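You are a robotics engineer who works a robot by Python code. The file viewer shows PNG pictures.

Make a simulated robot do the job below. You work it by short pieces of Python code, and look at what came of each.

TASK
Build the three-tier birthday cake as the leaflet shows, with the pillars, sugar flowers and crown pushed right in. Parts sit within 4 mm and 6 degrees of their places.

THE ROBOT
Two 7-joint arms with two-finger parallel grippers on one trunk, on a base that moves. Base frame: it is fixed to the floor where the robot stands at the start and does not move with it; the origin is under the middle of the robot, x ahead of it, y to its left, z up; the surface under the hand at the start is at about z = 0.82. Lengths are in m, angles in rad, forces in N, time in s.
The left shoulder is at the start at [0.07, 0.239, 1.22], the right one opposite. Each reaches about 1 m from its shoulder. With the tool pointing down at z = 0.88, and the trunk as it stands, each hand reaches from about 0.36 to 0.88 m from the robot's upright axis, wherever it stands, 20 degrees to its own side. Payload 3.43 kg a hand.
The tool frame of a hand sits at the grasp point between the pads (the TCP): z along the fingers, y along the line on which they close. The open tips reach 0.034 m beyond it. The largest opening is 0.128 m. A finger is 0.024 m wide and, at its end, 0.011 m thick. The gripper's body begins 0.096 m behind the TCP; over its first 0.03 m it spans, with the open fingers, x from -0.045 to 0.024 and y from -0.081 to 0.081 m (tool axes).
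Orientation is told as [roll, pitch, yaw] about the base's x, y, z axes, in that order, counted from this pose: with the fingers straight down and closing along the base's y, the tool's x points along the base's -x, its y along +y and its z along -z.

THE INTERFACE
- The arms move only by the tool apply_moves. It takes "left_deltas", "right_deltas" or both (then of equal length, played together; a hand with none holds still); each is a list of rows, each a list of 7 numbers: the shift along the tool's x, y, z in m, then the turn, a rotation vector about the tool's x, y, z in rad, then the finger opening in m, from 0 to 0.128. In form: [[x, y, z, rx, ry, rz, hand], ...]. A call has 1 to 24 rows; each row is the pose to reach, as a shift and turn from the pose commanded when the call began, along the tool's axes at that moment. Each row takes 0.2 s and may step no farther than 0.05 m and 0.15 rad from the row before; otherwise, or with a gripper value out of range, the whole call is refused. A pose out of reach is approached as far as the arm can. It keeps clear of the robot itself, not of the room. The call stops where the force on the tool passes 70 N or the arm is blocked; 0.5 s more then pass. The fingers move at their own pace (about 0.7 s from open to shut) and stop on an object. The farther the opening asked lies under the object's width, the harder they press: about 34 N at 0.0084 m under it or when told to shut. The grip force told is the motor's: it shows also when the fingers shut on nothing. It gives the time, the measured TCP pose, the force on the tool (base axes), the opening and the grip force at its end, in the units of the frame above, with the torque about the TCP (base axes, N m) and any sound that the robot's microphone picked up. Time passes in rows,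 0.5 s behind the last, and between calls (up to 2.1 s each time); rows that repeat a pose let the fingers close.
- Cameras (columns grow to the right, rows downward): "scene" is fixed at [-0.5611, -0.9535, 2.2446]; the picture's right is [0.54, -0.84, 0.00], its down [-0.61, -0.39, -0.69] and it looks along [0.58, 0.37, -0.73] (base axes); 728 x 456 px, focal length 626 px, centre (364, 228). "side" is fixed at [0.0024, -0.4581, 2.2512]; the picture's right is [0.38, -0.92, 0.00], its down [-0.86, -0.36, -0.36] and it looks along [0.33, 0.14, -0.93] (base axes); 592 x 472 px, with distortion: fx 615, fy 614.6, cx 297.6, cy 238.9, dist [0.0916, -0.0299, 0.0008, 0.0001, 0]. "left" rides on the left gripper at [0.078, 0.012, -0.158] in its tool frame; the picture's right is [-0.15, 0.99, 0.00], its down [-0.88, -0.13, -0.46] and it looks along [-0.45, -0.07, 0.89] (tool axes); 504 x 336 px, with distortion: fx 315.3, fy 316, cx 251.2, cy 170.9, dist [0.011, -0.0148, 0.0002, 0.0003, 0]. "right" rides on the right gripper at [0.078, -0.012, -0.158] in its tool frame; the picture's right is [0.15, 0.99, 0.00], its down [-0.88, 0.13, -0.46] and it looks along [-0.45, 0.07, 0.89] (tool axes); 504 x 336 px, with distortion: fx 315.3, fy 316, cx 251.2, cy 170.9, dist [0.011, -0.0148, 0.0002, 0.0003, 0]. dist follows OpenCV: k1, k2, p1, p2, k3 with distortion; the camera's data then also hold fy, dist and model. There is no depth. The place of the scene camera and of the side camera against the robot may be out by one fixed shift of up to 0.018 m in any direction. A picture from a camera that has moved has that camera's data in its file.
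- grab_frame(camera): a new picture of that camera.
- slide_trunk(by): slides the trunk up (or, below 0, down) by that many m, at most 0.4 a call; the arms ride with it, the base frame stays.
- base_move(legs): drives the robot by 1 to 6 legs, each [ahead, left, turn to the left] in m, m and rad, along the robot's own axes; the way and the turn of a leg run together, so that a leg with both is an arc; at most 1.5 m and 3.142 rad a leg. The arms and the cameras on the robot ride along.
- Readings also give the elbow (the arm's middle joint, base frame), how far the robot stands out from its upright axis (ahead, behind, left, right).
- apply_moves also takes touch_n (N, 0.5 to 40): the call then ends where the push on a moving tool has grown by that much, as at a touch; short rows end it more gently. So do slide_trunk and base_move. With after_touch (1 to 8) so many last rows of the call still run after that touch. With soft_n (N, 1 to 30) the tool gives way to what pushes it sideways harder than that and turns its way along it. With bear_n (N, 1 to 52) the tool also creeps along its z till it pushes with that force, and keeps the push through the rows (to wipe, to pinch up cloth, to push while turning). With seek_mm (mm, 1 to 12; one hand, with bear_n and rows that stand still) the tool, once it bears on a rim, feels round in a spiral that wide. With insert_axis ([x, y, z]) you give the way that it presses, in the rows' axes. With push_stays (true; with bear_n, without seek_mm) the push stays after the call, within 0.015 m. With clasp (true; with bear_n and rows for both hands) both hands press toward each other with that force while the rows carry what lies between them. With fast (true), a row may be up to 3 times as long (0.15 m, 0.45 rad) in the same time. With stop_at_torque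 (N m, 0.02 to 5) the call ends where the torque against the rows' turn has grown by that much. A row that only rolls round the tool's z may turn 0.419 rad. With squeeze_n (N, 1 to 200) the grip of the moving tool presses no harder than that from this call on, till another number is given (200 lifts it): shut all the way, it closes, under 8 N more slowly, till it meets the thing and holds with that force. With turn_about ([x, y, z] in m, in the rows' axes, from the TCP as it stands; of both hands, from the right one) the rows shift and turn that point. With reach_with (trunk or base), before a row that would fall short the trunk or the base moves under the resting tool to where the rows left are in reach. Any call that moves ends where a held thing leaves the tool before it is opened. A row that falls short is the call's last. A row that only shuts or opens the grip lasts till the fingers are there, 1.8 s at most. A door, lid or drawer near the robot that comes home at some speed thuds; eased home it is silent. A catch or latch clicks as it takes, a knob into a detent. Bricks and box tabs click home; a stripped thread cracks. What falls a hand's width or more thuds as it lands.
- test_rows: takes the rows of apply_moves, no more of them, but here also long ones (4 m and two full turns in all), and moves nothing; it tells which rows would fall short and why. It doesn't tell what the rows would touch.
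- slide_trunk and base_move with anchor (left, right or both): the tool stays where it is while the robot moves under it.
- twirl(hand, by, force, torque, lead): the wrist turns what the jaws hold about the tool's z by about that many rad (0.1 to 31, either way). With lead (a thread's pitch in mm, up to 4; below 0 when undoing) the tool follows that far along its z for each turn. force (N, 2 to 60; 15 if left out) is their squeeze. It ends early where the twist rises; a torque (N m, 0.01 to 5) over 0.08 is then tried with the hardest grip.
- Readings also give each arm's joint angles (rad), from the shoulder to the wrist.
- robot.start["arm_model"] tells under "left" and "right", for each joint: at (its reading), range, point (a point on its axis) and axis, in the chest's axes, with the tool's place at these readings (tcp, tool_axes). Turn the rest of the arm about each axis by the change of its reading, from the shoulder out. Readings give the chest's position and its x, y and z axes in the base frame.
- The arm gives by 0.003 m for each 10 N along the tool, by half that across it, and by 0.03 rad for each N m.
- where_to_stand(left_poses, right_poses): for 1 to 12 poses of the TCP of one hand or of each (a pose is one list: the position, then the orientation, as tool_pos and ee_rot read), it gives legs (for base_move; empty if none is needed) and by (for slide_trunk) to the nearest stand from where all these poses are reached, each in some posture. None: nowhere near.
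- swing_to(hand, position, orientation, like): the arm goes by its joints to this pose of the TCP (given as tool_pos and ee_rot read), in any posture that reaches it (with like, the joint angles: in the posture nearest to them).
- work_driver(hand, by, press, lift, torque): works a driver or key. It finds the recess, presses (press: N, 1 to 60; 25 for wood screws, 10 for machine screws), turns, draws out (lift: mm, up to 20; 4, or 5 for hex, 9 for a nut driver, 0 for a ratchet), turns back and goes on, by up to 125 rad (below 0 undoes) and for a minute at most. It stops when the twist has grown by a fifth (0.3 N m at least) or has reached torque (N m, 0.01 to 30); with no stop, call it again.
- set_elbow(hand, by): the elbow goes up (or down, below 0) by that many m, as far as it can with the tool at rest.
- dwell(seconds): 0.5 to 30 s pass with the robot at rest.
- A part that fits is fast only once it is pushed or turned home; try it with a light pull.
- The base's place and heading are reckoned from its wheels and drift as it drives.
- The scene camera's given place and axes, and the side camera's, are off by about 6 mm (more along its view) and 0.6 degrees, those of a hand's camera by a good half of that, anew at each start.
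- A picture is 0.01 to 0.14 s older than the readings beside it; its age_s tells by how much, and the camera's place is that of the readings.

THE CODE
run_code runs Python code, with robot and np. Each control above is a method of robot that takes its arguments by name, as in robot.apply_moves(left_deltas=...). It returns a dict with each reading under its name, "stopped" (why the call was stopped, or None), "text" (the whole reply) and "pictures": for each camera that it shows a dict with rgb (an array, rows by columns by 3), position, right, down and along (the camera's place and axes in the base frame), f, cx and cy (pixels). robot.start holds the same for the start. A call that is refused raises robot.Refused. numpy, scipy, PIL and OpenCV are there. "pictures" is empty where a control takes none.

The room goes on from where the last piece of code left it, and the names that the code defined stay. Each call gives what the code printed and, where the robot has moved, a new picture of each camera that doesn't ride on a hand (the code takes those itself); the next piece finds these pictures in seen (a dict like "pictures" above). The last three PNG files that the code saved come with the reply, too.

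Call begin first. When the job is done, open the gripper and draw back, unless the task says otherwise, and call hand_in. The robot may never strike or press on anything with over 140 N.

Request:
begin()

```text
The code runs in /workdir/runs/start0.
time: 0.0
left_tool_pos: [0.6521, 0.0298, 1.0822]
left_ee_rot: [0.003, 0.001, 0.0]
left_ft_force: [0.4, -0.2, 0.1]
left_torque: [0.0, -0.01, 0.02]
left_width: 0.1279
left_finger_force: 0.1
left_joint angles: [1.463, 0.213, -1.105, 1.436, 1.389, -1.991, 1.161]
left_elbow: [0.494, 0.2992, 1.1884]
right_tool_pos: [0.4842, -0.3603, 1.1035]
right_ee_rot: [-0.002, 0.001, -0.001]
right_ft_force: [0.8, -0.8, 0.3]
right_torque: [0.01, 0.0, 0.0]
right_width: 0.1281
right_finger_force: 0.1
right_joint angles: [1.377, 1.072, -0.941, 2.107, -1.414, 2.011, -2.101]
right_elbow: [0.2976, -0.6049, 1.195]
trunk travel left (down, up): [-0.7, 0.24]
robot x, y, heading: [-0.0035, 0.0003, 0.002]
stands out: [0.705, 0.299, 0.382, 0.688]
chest position: [0.0058, -0.0028, 1.2197]
chest axes: [[1.0, 0.0, -0.0043], [0.0, 1.0, 0.0014], [0.0043, -0.0014, 1.0]]
at 0 s; pictures: scene, side
```

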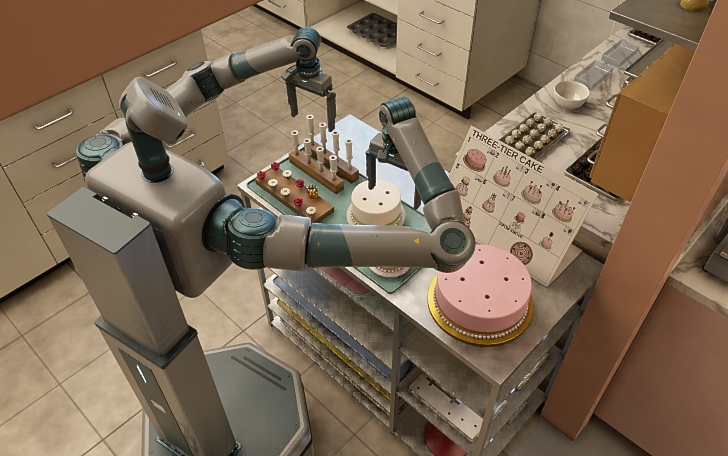

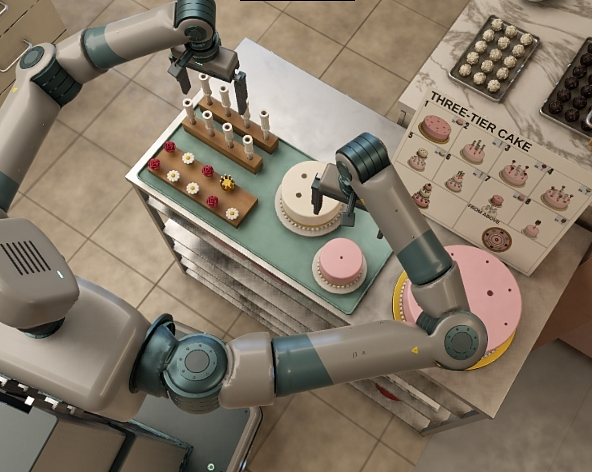

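```python
from PIL import Image
import cv2, json
print(robot.start.keys())
print(robot.start['arm_model'])
for k,v in robot.start['pictures'].items():
    print(k,{a:b for a,b in v.items() if a!='rgb'})
def save(p,name,s=2,crop=None):
    im=Image.fromarray(p['rgb'])
    if crop: im=im.crop(crop)
    im=im.resize((int(im.width*s),int(im.height*s)),Image.LANCZOS); im.save(name)
r=robot.grab_frame(camera='left'); print(r.keys()); pl=r['pictures']['left']; save(pl,'l.png')
r=robot.grab_frame(camera='right'); pr=r['pictures']['right']; save(pr,'r.png')
print({a:b for a,b in pr.items() if a!='rgb'})
save(robot.start['pictures']['side'],'s.png',5,(380,80,592,290))
```

```text
dict_keys(['stopped', 'text', 'time', 'left_tool_pos', 'left_ee_rot', 'left_ft_force', 'left_torque', 'left_width', 'left_finger_force', 'left_joint angles', 'left_elbow', 'right_tool_pos', 'right_ee_rot', 'right_ft_force', 'right_torque', 'right_width', 'right_finger_force', 'right_joint angles', 'right_elbow', 'trunk travel left (down, up)', 'robot x, y, heading', 'stands out', 'chest position', 'chest axes', 'pictures', 'arm_model'])
{'left': {'at': [1.46259, 0.21363, -1.1041, 1.4371, 1.38998, -1.99055, 1.16012], 'range': [[-1.15192, 2.96706], [-0.40143, 2.56563], [-2.56563, 2.56563], [0.03491, 2.51327], [-2.86234, 2.86234], [-2.00713, 2.00713], [-3.00197, 3.00197]], 'point': [[0.0648, 0.1651, 0.0004], [0.0648, 0.2412, 0.0003], [0.1897, 0.2684, -0.0128], [0.4889, 0.3035, -0.0293], [0.5583, 0.2241, 0.0099], [0.6413, 0.0327, 0.1042], [0.6417, 0.0326, 0.0492]], 'axis': [[0.0, -1.0, 0.0014], [0.1037, 0.0014, 0.9946], [-0.972, -0.2119, 0.1017], [0.0023, -0.441, -0.8975], [-0.3625, 0.8361, -0.4118], [-0.9164, -0.4002, -0.006], [-0.0073, 0.0018, 1.0]], 'slides': [False, False, False, False, False, False, False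], 'tcp': [0.643, 0.0323, -0.1318], 'tool_axes': [[-1.0, -0.0011, -0.0073], [-0.0011, 1.0, -0.0018], [0.0073, -0.0018, -1.0]]}, 'right': {'at': [1.37619, 1.07093, -0.94108, 2.10626, -1.41302, 2.0101, -2.1012], 'range': [[-1.15192, 2.96706], [-0.40143, 2.56563], [-2.56563, 2.56563], [0.03491, 2.51327], [-2.86234, 2.86234], [-2.00713, 2.00713], [-3.00197, 3.00197]], 'point': [[0.0648, -0.1615, 0.0009], [0.0648, -0.2377, 0.001], [0.1253, -0.3505, -0.0105], [0.2928, -0.6011, -0.0228], [0.3684, -0.535, 0.0281], [0.4725, -0.3561, 0.1258], [0.4729, -0.3563, 0.0708]], 'axis': [[0.0, -1.0, 0.0014], [-0.1891, -0.0014, -0.9819], [0.4706, -0.8778, -0.0894], [-0.3547, -0.281, 0.8918], [0.4546, 0.7816, 0.4271], [-0.8626, 0.5059, -0.0076], [0.0075, -0.0022, -1.0]], 'slides': [False, False, False, False, False, False, False], 'tcp': [0.4743, -0.3567, -0.1102], 'tool_axes': [[-1.0, 0.0, -0.0075], [0.0, 1.0, -0.0022], [0.0075, -0.0022, -1.0]]}}
scene {'position': array([-0.5611, -0.9535,  2.2446]), 'right': array([ 0.5393, -0.8421,  0.    ]), 'down': array([-0.6114, -0.3916, -0.6876]), 'along': array([ 0.5791,  0.3708, -0.7261]), 'f': 626.4, 'cx': 364.0, 'cy': 228.0, 'age_s': 0.051}
right {'position': array([ 0.4068, -0.3718,  1.2627]), 'right': array([-0.1459,  0.9893, -0.    ]), 'down': array([0.8811, 0.1299, 0.4549]), 'along': array([ 0.4501,  0.0662, -0.8905]), 'f': 315.3, 'cx': 251.2, 'cy': 170.9, 'fy': 316.0, 'dist': array([ 0.011 , -0.0148,  0.0002,  0.0003,  0.    ]), 'model': 'radial', 'age_s': 0.037}
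left {'position': array([0.5753, 0.0421, 1.2394]), 'right': array([ 1.455e-01,  9.894e-01, -2.000e-04]), 'down': array([ 0.8817, -0.1295,  0.4537]), 'along': array([ 0.4488, -0.0662, -0.8911]), 'f': 315.3, 'cx': 251.2, 'cy': 170.9, 'fy': 316.0, 'dist': array([ 0.011 , -0.0148,  0.0002,  0.0003,  0.    ]), 'model': 'radial', 'age_s': 0.022}
side {'position': array([ 0.0024, -0.4581,  2.2512]), 'right': array([ 0.3826, -0.9239,  0.    ]), 'down': array([-0.8634, -0.3575, -0.3559]), 'along': array([ 0.3288,  0.1361, -0.9345]), 'f': 615.0, 'cx': 297.6, 'cy': 238.9, 'fy': 614.6, 'dist': array([ 0.0916, -0.0299,  0.0008,  0.0001,  0.    ]), 'model': 'radial', 'age_s': 0.041}
dict_keys(['stopped', 'text', 'taken', 'pictures'])
{'position': array([ 0.4068, -0.3718,  1.2627]), 'right': array([-0.1459,  0.9893, -0.    ]), 'down': array([0.8811, 0.1299, 0.4549]), 'along': array([ 0.4501,  0.0662, -0.8905]), 'f': 315.3, 'cx': 251.2, 'cy': 170.9, 'fy': 316.0, 'dist': array([ 0.011 , -0.0148,  0.0002,  0.0003,  0.    ]), 'model': 'radial', 'age_s': 0.037}
at 0 s; pictures: l.png, r.png, s.png
```

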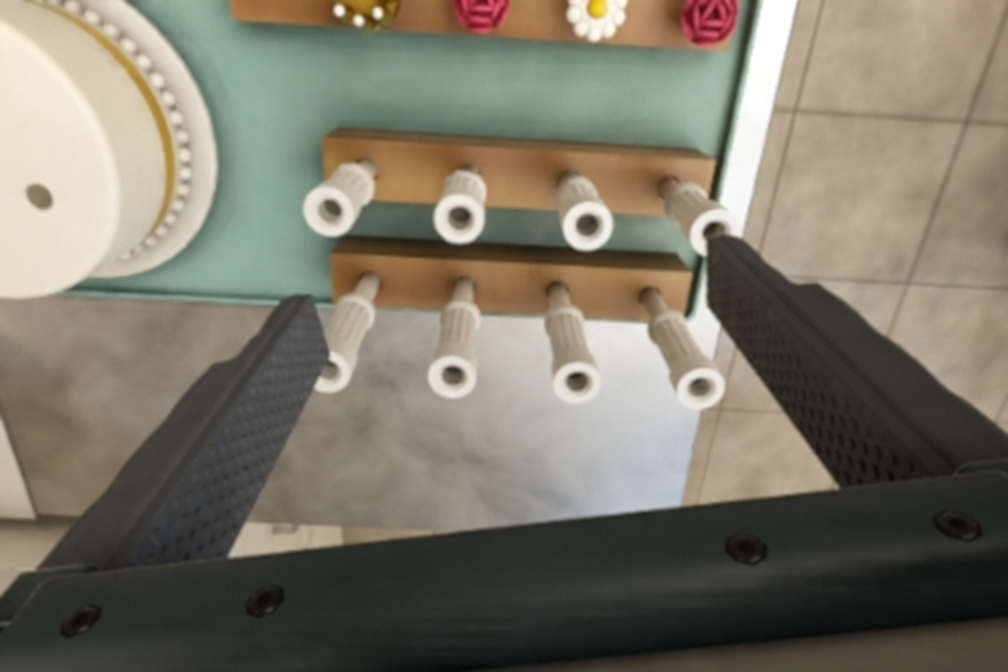

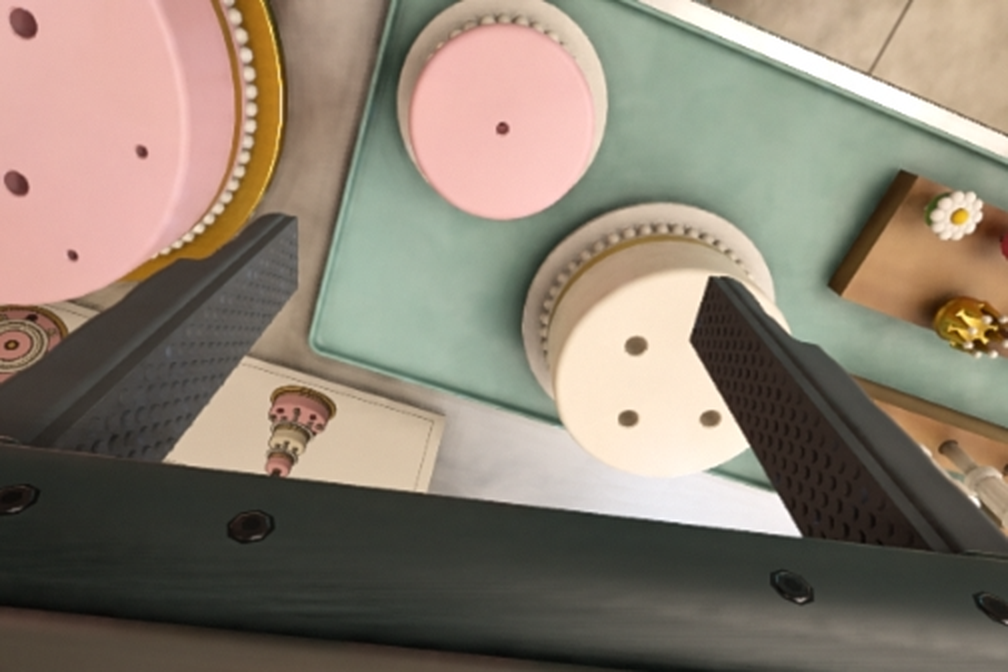

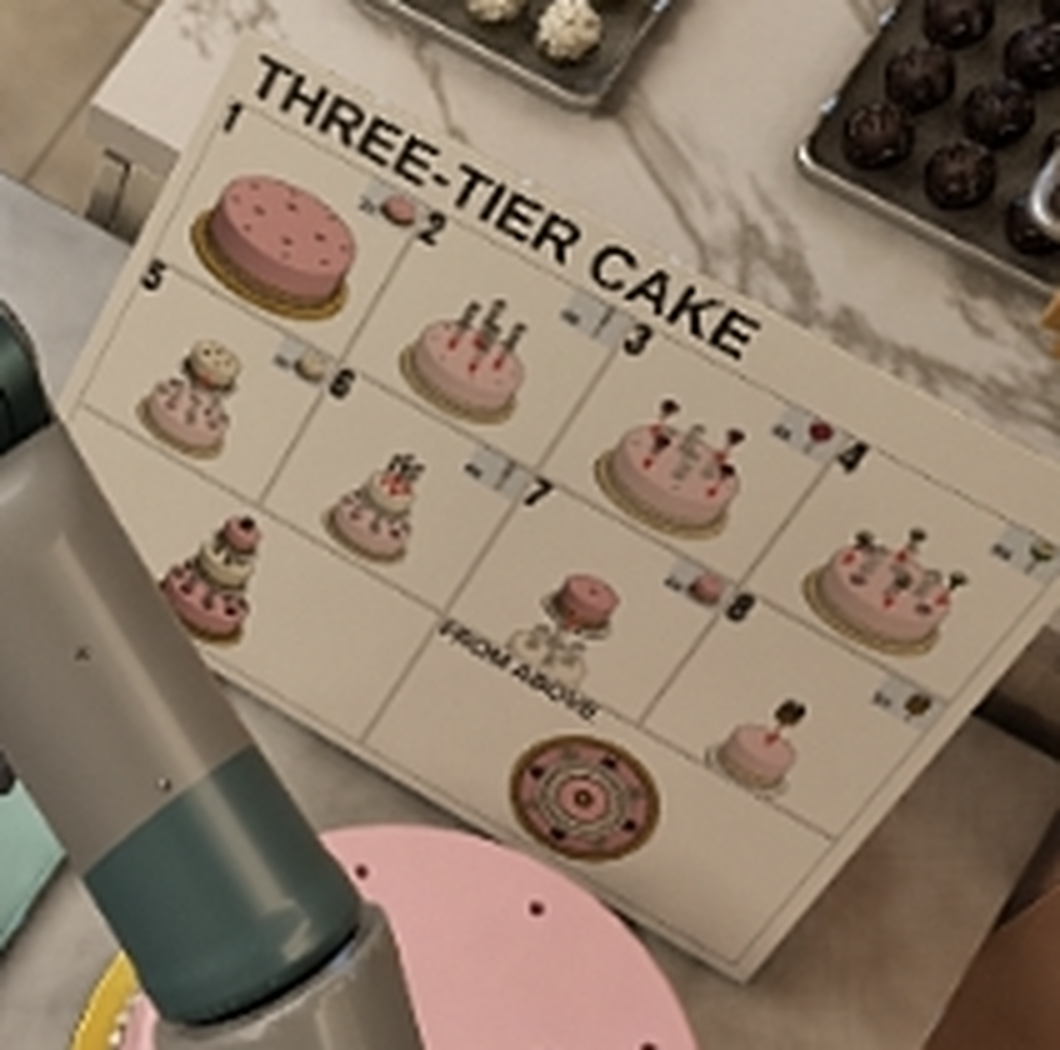

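```python
from scipy.spatial.transform import Rotation as Rot
R0=np.diag([-1.,1,-1])
def Rof(rpy): return Rot.from_euler('xyz',rpy).as_matrix()@R0
def rpyof(R): return Rot.from_matrix(R@R0.T).as_euler('xyz')
def Kd(p):
    K=np.array([[p['f'],0,p['cx']],[0,p.get('fy',p['f']),p['cy']],[0,0,1.]])
    return K,np.array(p.get('dist',np.zeros(5)),float)
def Rc(p):
    M=np.array([p['right'],p['down'],p['along']]).T
    u,s,vt=np.linalg.svd(M); return u@vt
def ray(p,uv):
    K,d=Kd(p); n=cv2.undistortPoints(np.array([[uv]],float),K,d)[0,0]
    v=Rc(p)@np.array([n[0],n[1],1]); return np.array(p['position']),v/np.linalg.norm(v)
def onz(p,uv,z):
    o,v=ray(p,uv); return o+v*(z-o[2])/v[2]
def proj(p,X):
    K,d=Kd(p); X=np.atleast_2d(X); Xc=(X-p['position'])@Rc(p)
    uv,_=cv2.projectPoints(Xc.astype(float),np.zeros(3),np.zeros(3),K,d); return uv[:,0,:].squeeze()
def tri(obs):
    A=np.zeros((3,3));b=np.zeros(3)
    for p,uv in obs:
        o,v=ray(p,uv); M=np.eye(3)-np.outer(v,v); A+=M;b+=M@o
    X=np.linalg.solve(A,b)
    return X,[float(np.round(np.linalg.norm(proj(p,X)-uv),1)) for p,uv in obs]
np.set_printoptions(precision=4,suppress=True,linewidth=160)
sc=robot.start['pictures']['scene']; sd=robot.start['pictures']['side']
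print('leaf TL',tri([(sc,(472,126)),(sd,(428,86))]))
print('leaf BR',tri([(sc,(548,287)),(sd,(529,276))]))
print('fromabove',tri([(sc,(521,252)),(sd,(497,239))]))
print('crown',tri([(sc,(312,191)),(sd,(227,182)),(pr,(487,162))]))
print('top tier',tri([(sd,(341,258)),(pr,(251,64))]))
print('mid hole',tri([(sd,(300,194)),(pr,(318,172))]))
print('big', tri([(sd,(490,293)),(sc,(494,279))]))
save(sc,'sc.png',3,(230,100,610,360)); save(sd,'sd.png',3,(130,60,560,400))
```

```text
leaf TL (array([ 0.8349, -0.4231,  1.1271]), [2.6, 3.7])
leaf BR (array([ 0.6183, -0.7967,  0.8634]), [3.2, 3.9])
fromabove (array([ 0.654 , -0.6933,  0.9141]), [2.5, 3.1])
crown (array([ 0.5382, -0.0555,  0.9155]), [1.7, 2.5, 8.4])
top tier (array([ 0.4532, -0.3706,  0.9523]), [2.4, 5.7])
mid hole (array([ 0.7048, -0.1757,  0.6323]), [0.5, 0.6])
big (array([ 0.4884, -0.6918,  0.974 ]), [4.0, 3.2])
at 0 s; pictures: sc.png, sd.png
```

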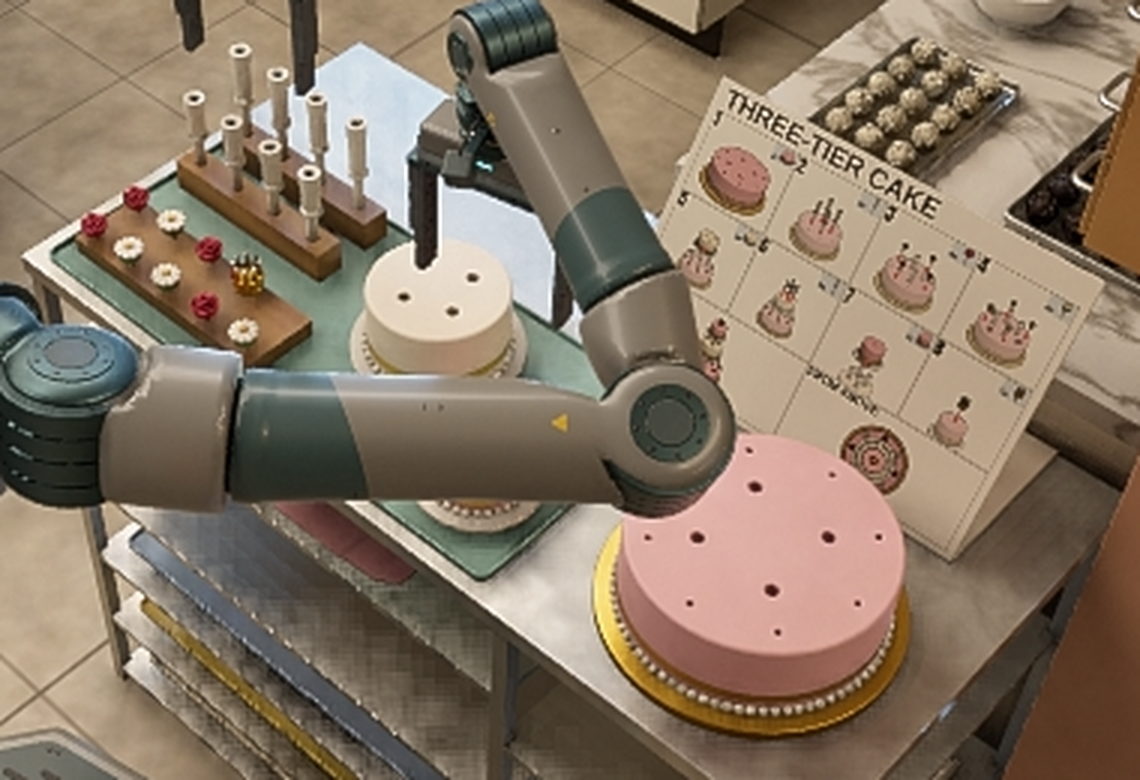

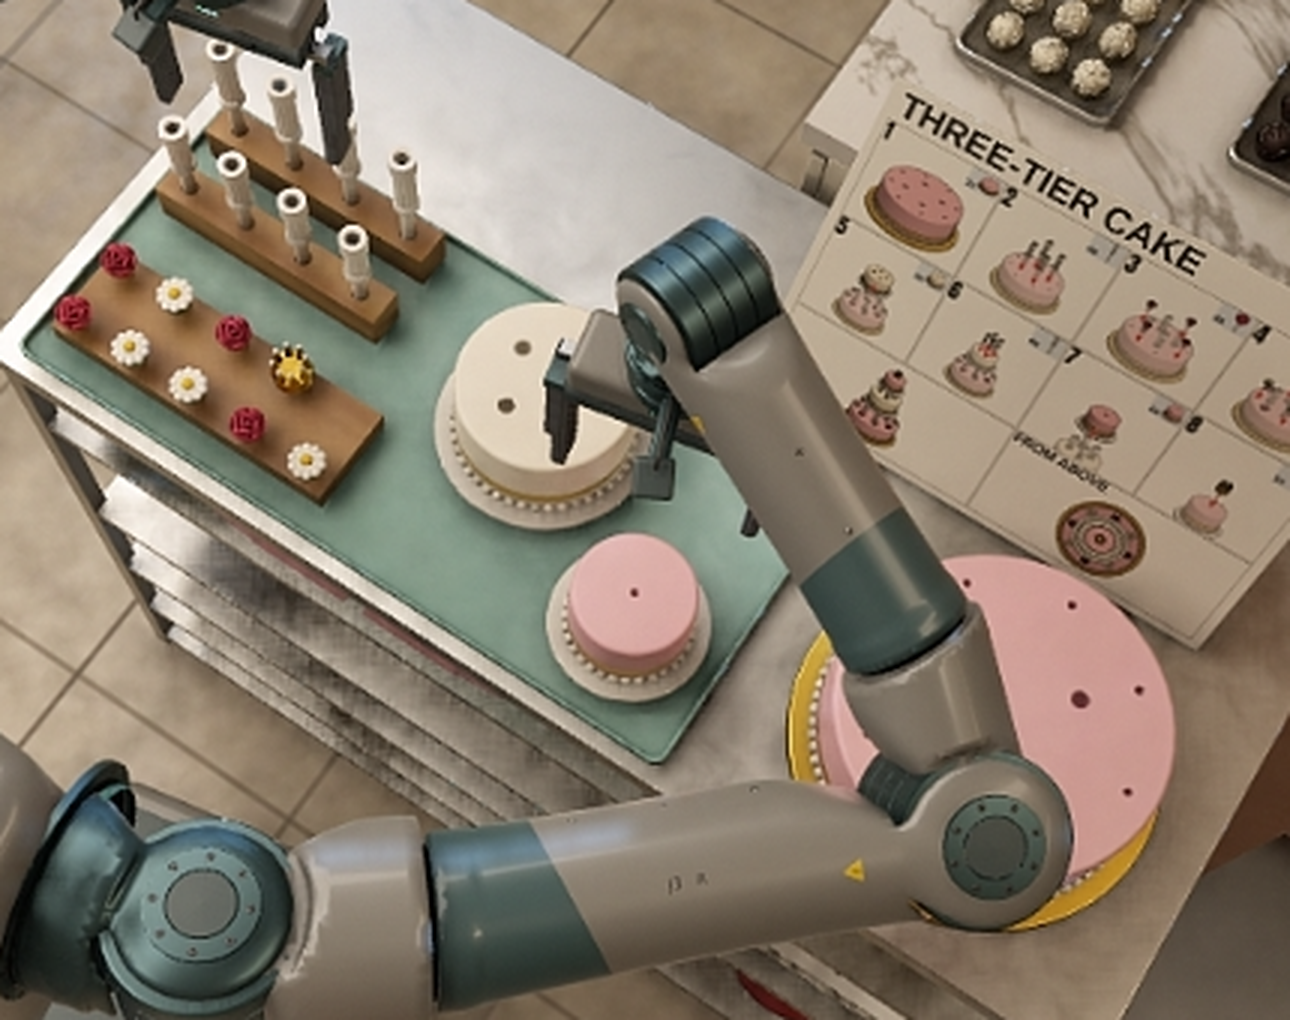

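```python
S=dict(robot.start)
def upd(r):
    for k,v in r.items():
        if k not in('pictures',): S[k]=v
    return r
def pose(h): return np.array(S[h+'_tool_pos'],float),Rof(S[h+'_ee_rot'])
GRIP={'left':0.128,'right':0.128}
def rows_to(h,P,R=None,g=None,step=0.03,rstep=0.1,hold=1,frm=None):
    p0,Rr=pose(h) if frm is None else frm
    if R is None: R=Rr
    if g is None: g=GRIP[h]
    d=Rr.T@(np.array(P)-p0); rv=Rot.from_matrix(Rr.T@R).as_rotvec()
    n=int(max(1,np.ceil(np.linalg.norm(d)/step),np.ceil(np.linalg.norm(rv)/rstep)))
    rows=[list(d*i/n)+list(rv*i/n)+[g] for i in range(1,n+1)]
    return rows+[rows[-1]]*hold
def st(h):
    return f"{h} p={np.array(S[h+'_tool_pos'])} rpy={np.array(S[h+'_ee_rot'])} F={S[h+'_ft_force']} T={S[h+'_torque']} w={S[h+'_width']} gf={S[h+'_finger_force']} t={S['time']} stop={S['stopped']}"
def am(h,rows,**kw):
    rows=[[float(x) for x in r] for r in rows]
    r=upd(robot.apply_moves(**{h+'_deltas':rows},**kw)); GRIP[h]=rows[-1][6]
    ex=[l for l in r['text'].split('\n') if not any(l.startswith(x) for x in ('left_','right_','time','trunk travel','robot x','stands out','chest'))]
    if ex and any(e.strip() for e in ex): print('  >>',' | '.join(ex))
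    return r
def goto(h,P,R=None,g=None,step=0.03,rstep=0.1,hold=1,v=True,**kw):
    if R is None: R=pose(h)[1]
    while True:
        rows=rows_to(h,P,R,g,step,rstep,hold)
        if len(rows)<=24:
            r=am(h,rows,**kw);break
        r=am(h,rows[:22],**kw)
        if r['stopped']: break
    if v: print(st(h))
    return r
def test(h,P,R):
    p0,Rr=pose(h); d=Rr.T@(np.array(P)-p0); rv=Rot.from_matrix(Rr.T@R).as_rotvec()
    r=robot.test_rows(**{h+'_deltas':[[float(x) for x in list(d)+list(rv)+[GRIP[h]]]]}); return r['text']
def grab(c): return robot.grab_frame(camera=c)['pictures'][c]
Rl=Rof([0,-0.55,-0.25])
print(test('right',[0.62,-0.57,1.16],Rl))
r=goto('right',[0.62,-0.57,1.16],Rl)
print(r['text'])
p1=grab('right'); save(p1,'r.png',3)
```

```text
every row is in reach
  >> right joints allow a turn about the tool's z of: [5.585, -0.524]
right p=[ 0.6191 -0.5708  1.1628] rpy=[ 0.001 -0.55  -0.254] F=[-0.2, -0.4, -0.6] T=[0.03, -0.02, 0.02] w=0.1281 gf=0.0 t=3.2 stop=None
time: 3.2
left_tool_pos: [0.6522, 0.0298, 1.0822]
left_ee_rot: [0.003, 0.001, 0.0]
left_ft_force: [-0.2, -0.2, 0.2]
left_torque: [-0.01, -0.01, -0.01]
left_width: 0.1279
left_finger_force: 0.1
left_joint angles: [1.452, 0.216, -1.11, 1.44, 1.382, -1.983, 1.157]
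left_elbow: [0.4932, 0.3053, 1.1929]
right_tool_pos: [0.6191, -0.5708, 1.1628]
right_ee_rot: [0.001, -0.55, -0.254]
right_ft_force: [-0.2, -0.4, -0.6]
right_torque: [0.03, -0.02, 0.02]
right_width: 0.1281
right_finger_force: 0.0
right_joint angles: [1.452, 1.316, -1.033, 1.782, -1.864, 1.557, -2.492]
right_elbow: [0.2057, -0.6434, 1.2268]
right joints allow a turn about the tool's z of: [5.585, -0.524]
trunk travel left (down, up): [-0.7, 0.24]
robot x, y, heading: [-0.0035, 0.0003, 0.002]
stands out: [0.706, 0.299, 0.383, 0.724]
chest position: [0.0049, -0.0026, 1.2273]
chest axes: [[1.0, 0.0, -0.0041], [0.0, 1.0, 0.0018], [0.0041, -0.0018, 1.0]]
at 3 s; pictures: scene, side, r.png
```

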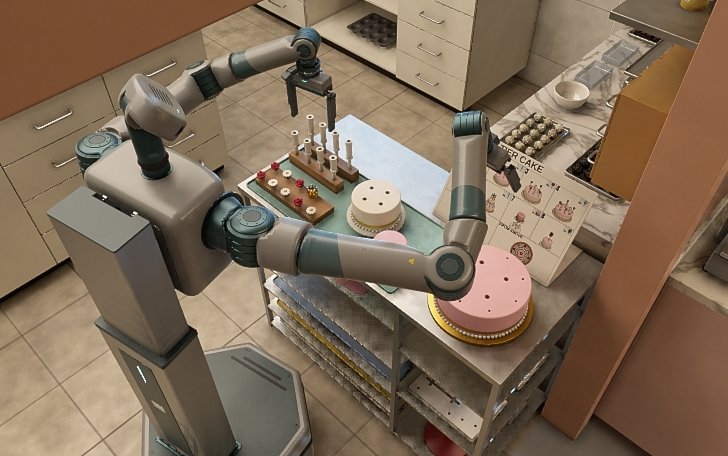

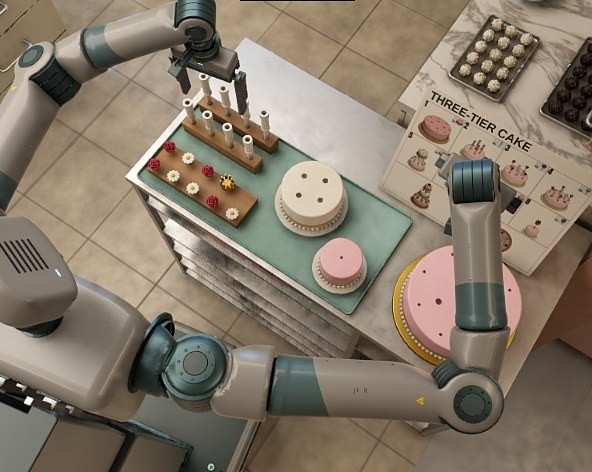

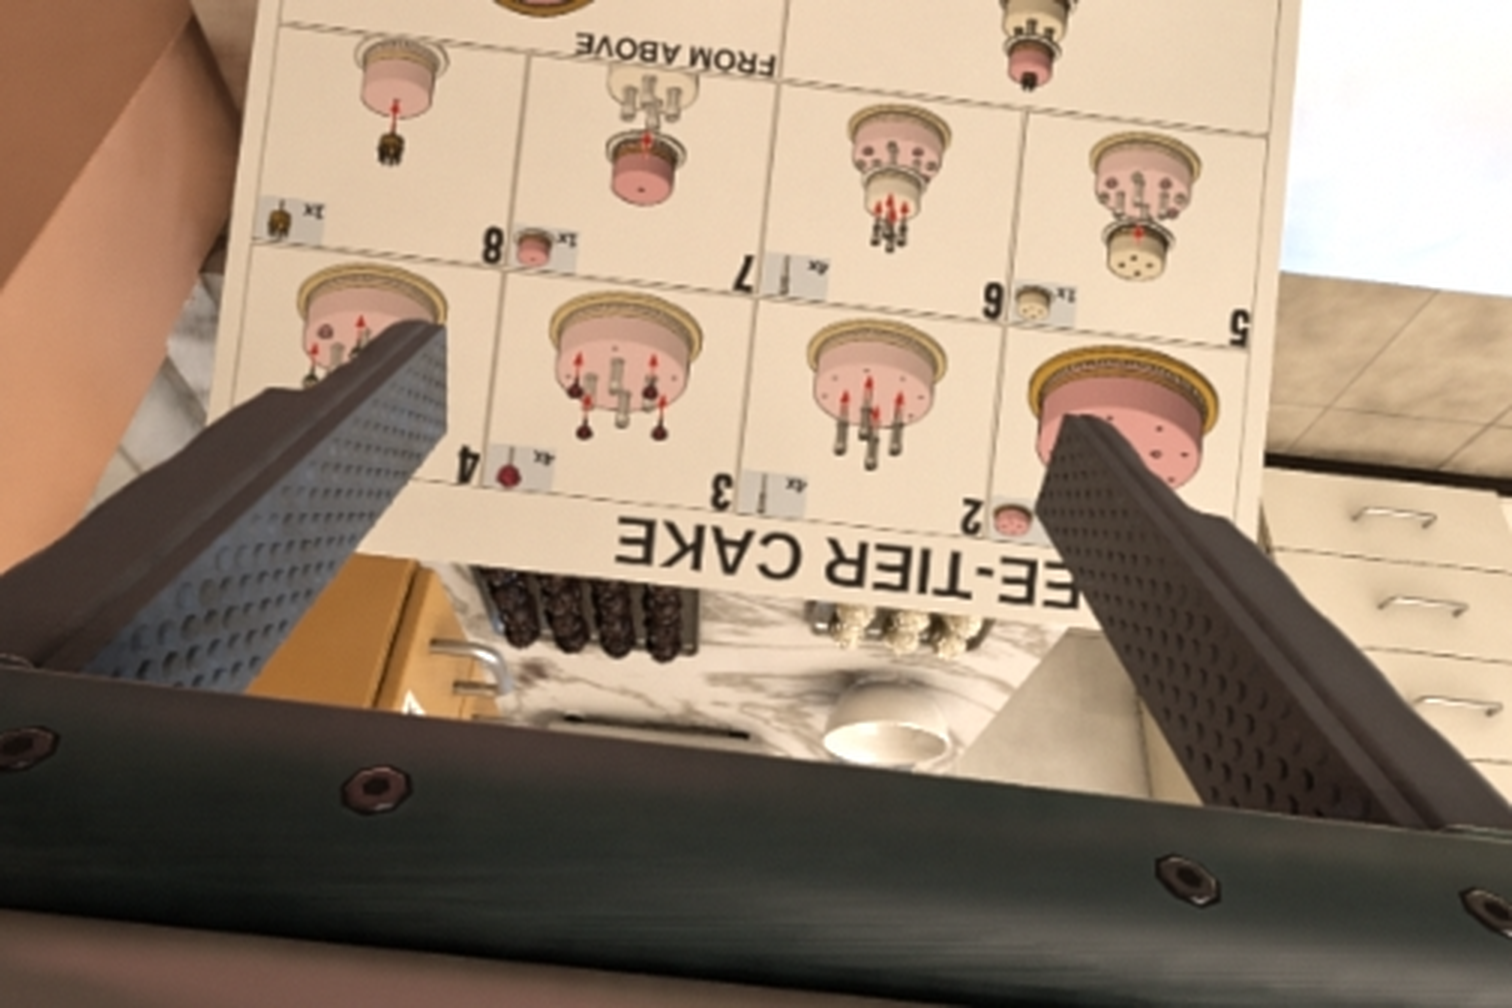

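```python
def save(p,name,s=2,crop=None,rot=False):
    im=Image.fromarray(p['rgb'])
    if crop: im=im.crop(crop)
    im=im.resize((int(im.width*s),int(im.height*s)),Image.LANCZOS)
    if rot: im=im.rotate(180)
    im.save(name)
r=goto('right',[0.60,-0.60,1.06],Rof([0,-0.55,-0.3]))
p2=grab('right'); save(p2,'r.png',3)
save(p1,'r1.png',4,(60,0,440,200),True)
```

```text
>> right joints allow a turn about the tool's z of: [5.411, -0.524]
right p=[ 0.5988 -0.5953  1.0591] rpy=[ 0.003 -0.546 -0.301] F=[0.1, 0.2, -0.5] T=[-0.01, 0.02, 0.0] w=0.1281 gf=0.0 t=4.4 stop=None
at 4 s; pictures: scene, side, r.png, r1.png
```

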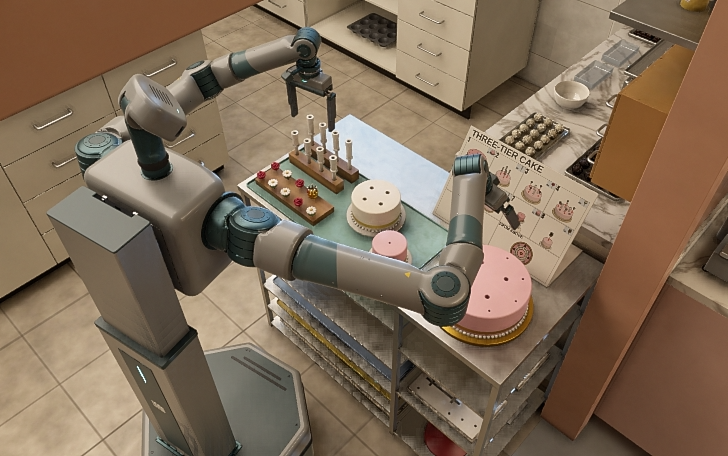

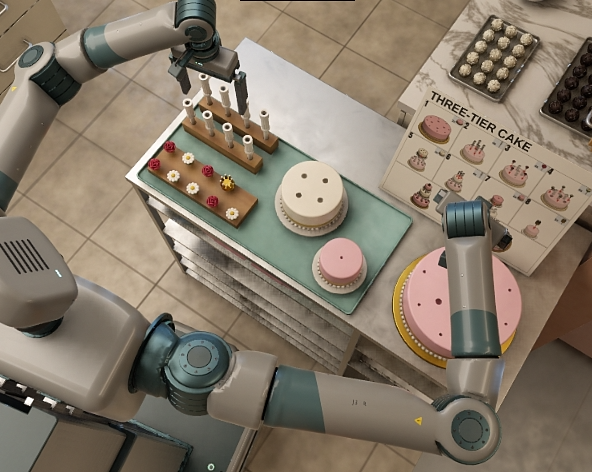

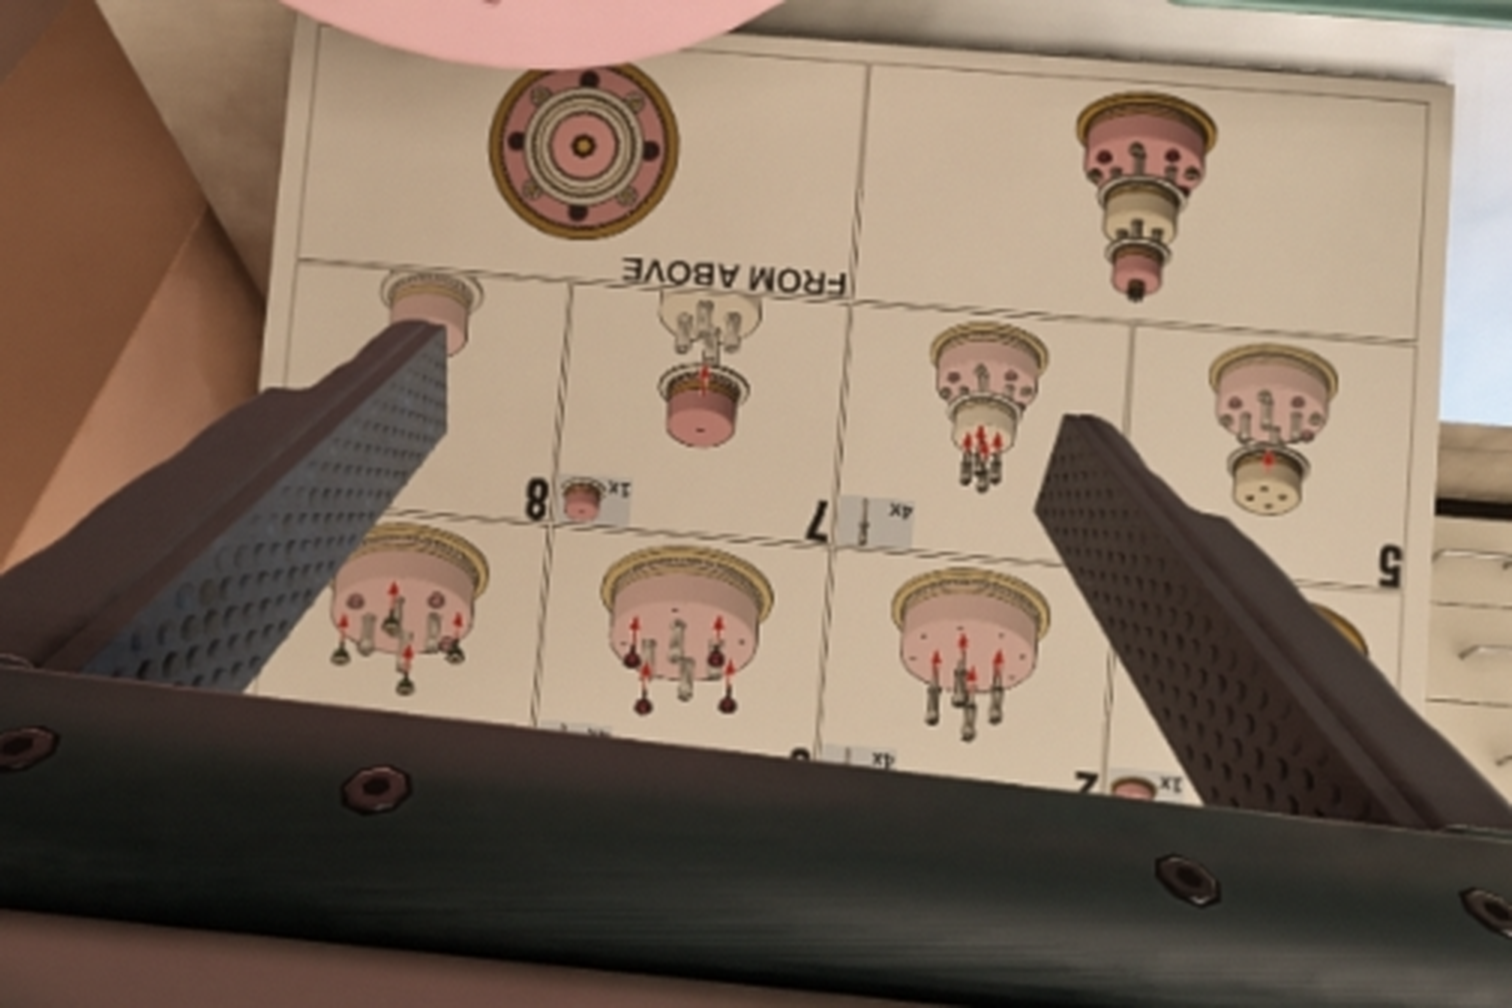

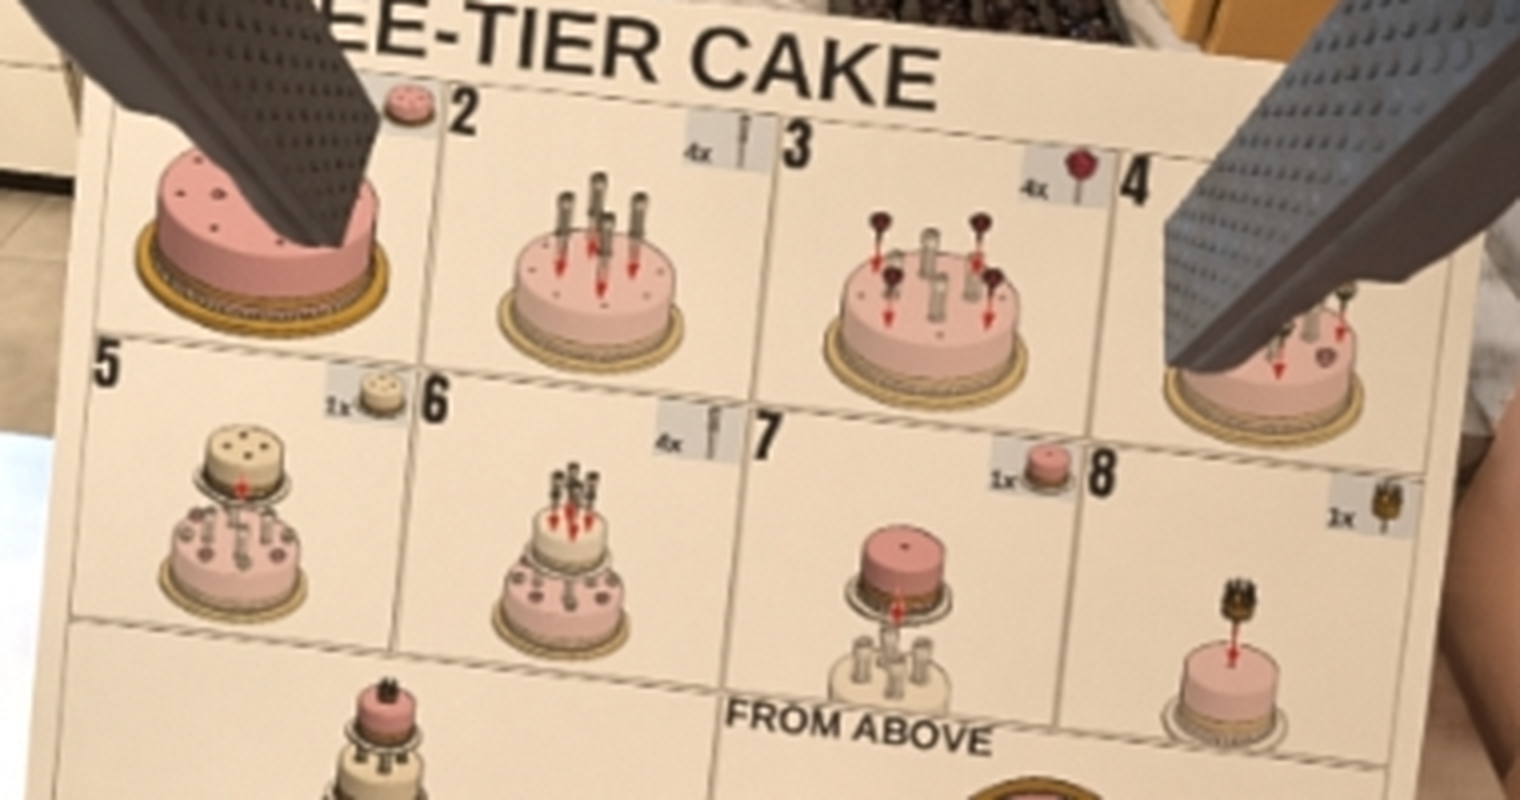

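```python
pts=[((778,82),(850,303)),((760,297),(833,548)),((510,268),(550,527)),((527,55),(570,285)),((1026,112),(1132,325)),((1268,134),(1416,342))]
L=[]
for a,b in pts:
    X,e=tri([(p1,(a[0]/3-.33,a[1]/3-.33)),(p2,(b[0]/3-.33,b[1]/3-.33))]); print(X,e); L.append(X)
L=np.array(L); c=L.mean(0); n=np.linalg.svd(L-c)[2][2]; n*=np.sign(n[2]); print(c,n)
def onplane(p,uv,c,n):
    o,v=ray(p,uv); return o+v*((c-o)@n)/(v@n)
Lc,Ln=c,n
for nm,uv in dict(ic2=(755,493),ic6=(785,275),s2=(875,400),s3=(622,370),top=(800,590)).items(): print(nm,onplane(p1,np.array(uv)/3,c,n))
```

```text
[ 0.7016 -0.5903  0.9086] [0.0, 0.0]
[ 0.7443 -0.598   0.9848] [0.6, 0.6]
[ 0.7209 -0.6949  0.9871] [1.0, 1.2]
[ 0.6811 -0.6888  0.9102] [0.1, 0.1]
[ 0.7236 -0.4912  0.9077] [0.2, 0.2]
[ 0.7395 -0.3944  0.9097] [0.1, 0.2]
[ 0.7185 -0.5763  0.9347] [-0.8592  0.1779  0.4797]
ic2 [ 0.7809 -0.5985  1.0547]
ic6 [ 0.7403 -0.5869  0.9777]
s2 [ 0.7701 -0.5516  1.018 ]
s3 [ 0.7491 -0.6503  1.0171]
top [ 0.8022 -0.5809  1.0863]
at 4 s; pictures: none, as the robot has not moved
```

```python
Rl=Rof([0,-0.65,-0.2])
tgt=np.array([0.765,-0.575,1.03])+0.075*Ln
print(tgt)
r=goto('right',tgt,Rl,step=0.02)
p3=grab('right'); save(p3,'r.png',4,(60,0,440,260),True)
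tgt=np.array([0.745,-0.71,1.04]); tgt=tgt-Ln*((tgt-Lc)@Ln)+0.075*Ln
r=goto('right',tgt,Rl,step=0.02)
p4=grab('right'); save(p4,'r1.png',4,(60,0,440,260),True)
tgt=np.array([0.755,-0.49,0.97]); tgt=tgt-Ln*((tgt-Lc)@Ln)+0.075*Ln
r=goto('right',tgt,Rl,step=0.02)
p5=grab('right'); save(p5,'r2.png',4,(60,0,440,260),True)
```

```text
[ 0.7006 -0.5617  1.066 ]
  >> right joints allow a turn about the tool's z of: [6.283, -0.524]
right p=[ 0.7016 -0.5635  1.0642] rpy=[-0.004 -0.652 -0.193] F=[0.1, -0.3, -0.5] T=[0.01, 0.02, 0.02] w=0.1281 gf=0.2 t=6.4 stop=None
  >> right joints allow a turn about the tool's z of: [5.934, 0.0]
right p=[ 0.6828 -0.6985  1.0751] rpy=[ 0.003 -0.65  -0.203] F=[0.3, 0.3, 0.0] T=[0.02, 0.01, 0.01] w=0.1281 gf=0.0 t=8.3 stop=None
  >> right joints allow a turn about the tool's z of: [6.109, -0.873]
right p=[ 0.6924 -0.4739  1.0051] rpy=[-0.002 -0.652 -0.2  ] F=[0.7, 0.6, 0.6] T=[0.0, -0.02, -0.02] w=0.1281 gf=0.1 t=11.1 stop=None
at 11 s; pictures: scene, side, r.png, r1.png, r2.png
```

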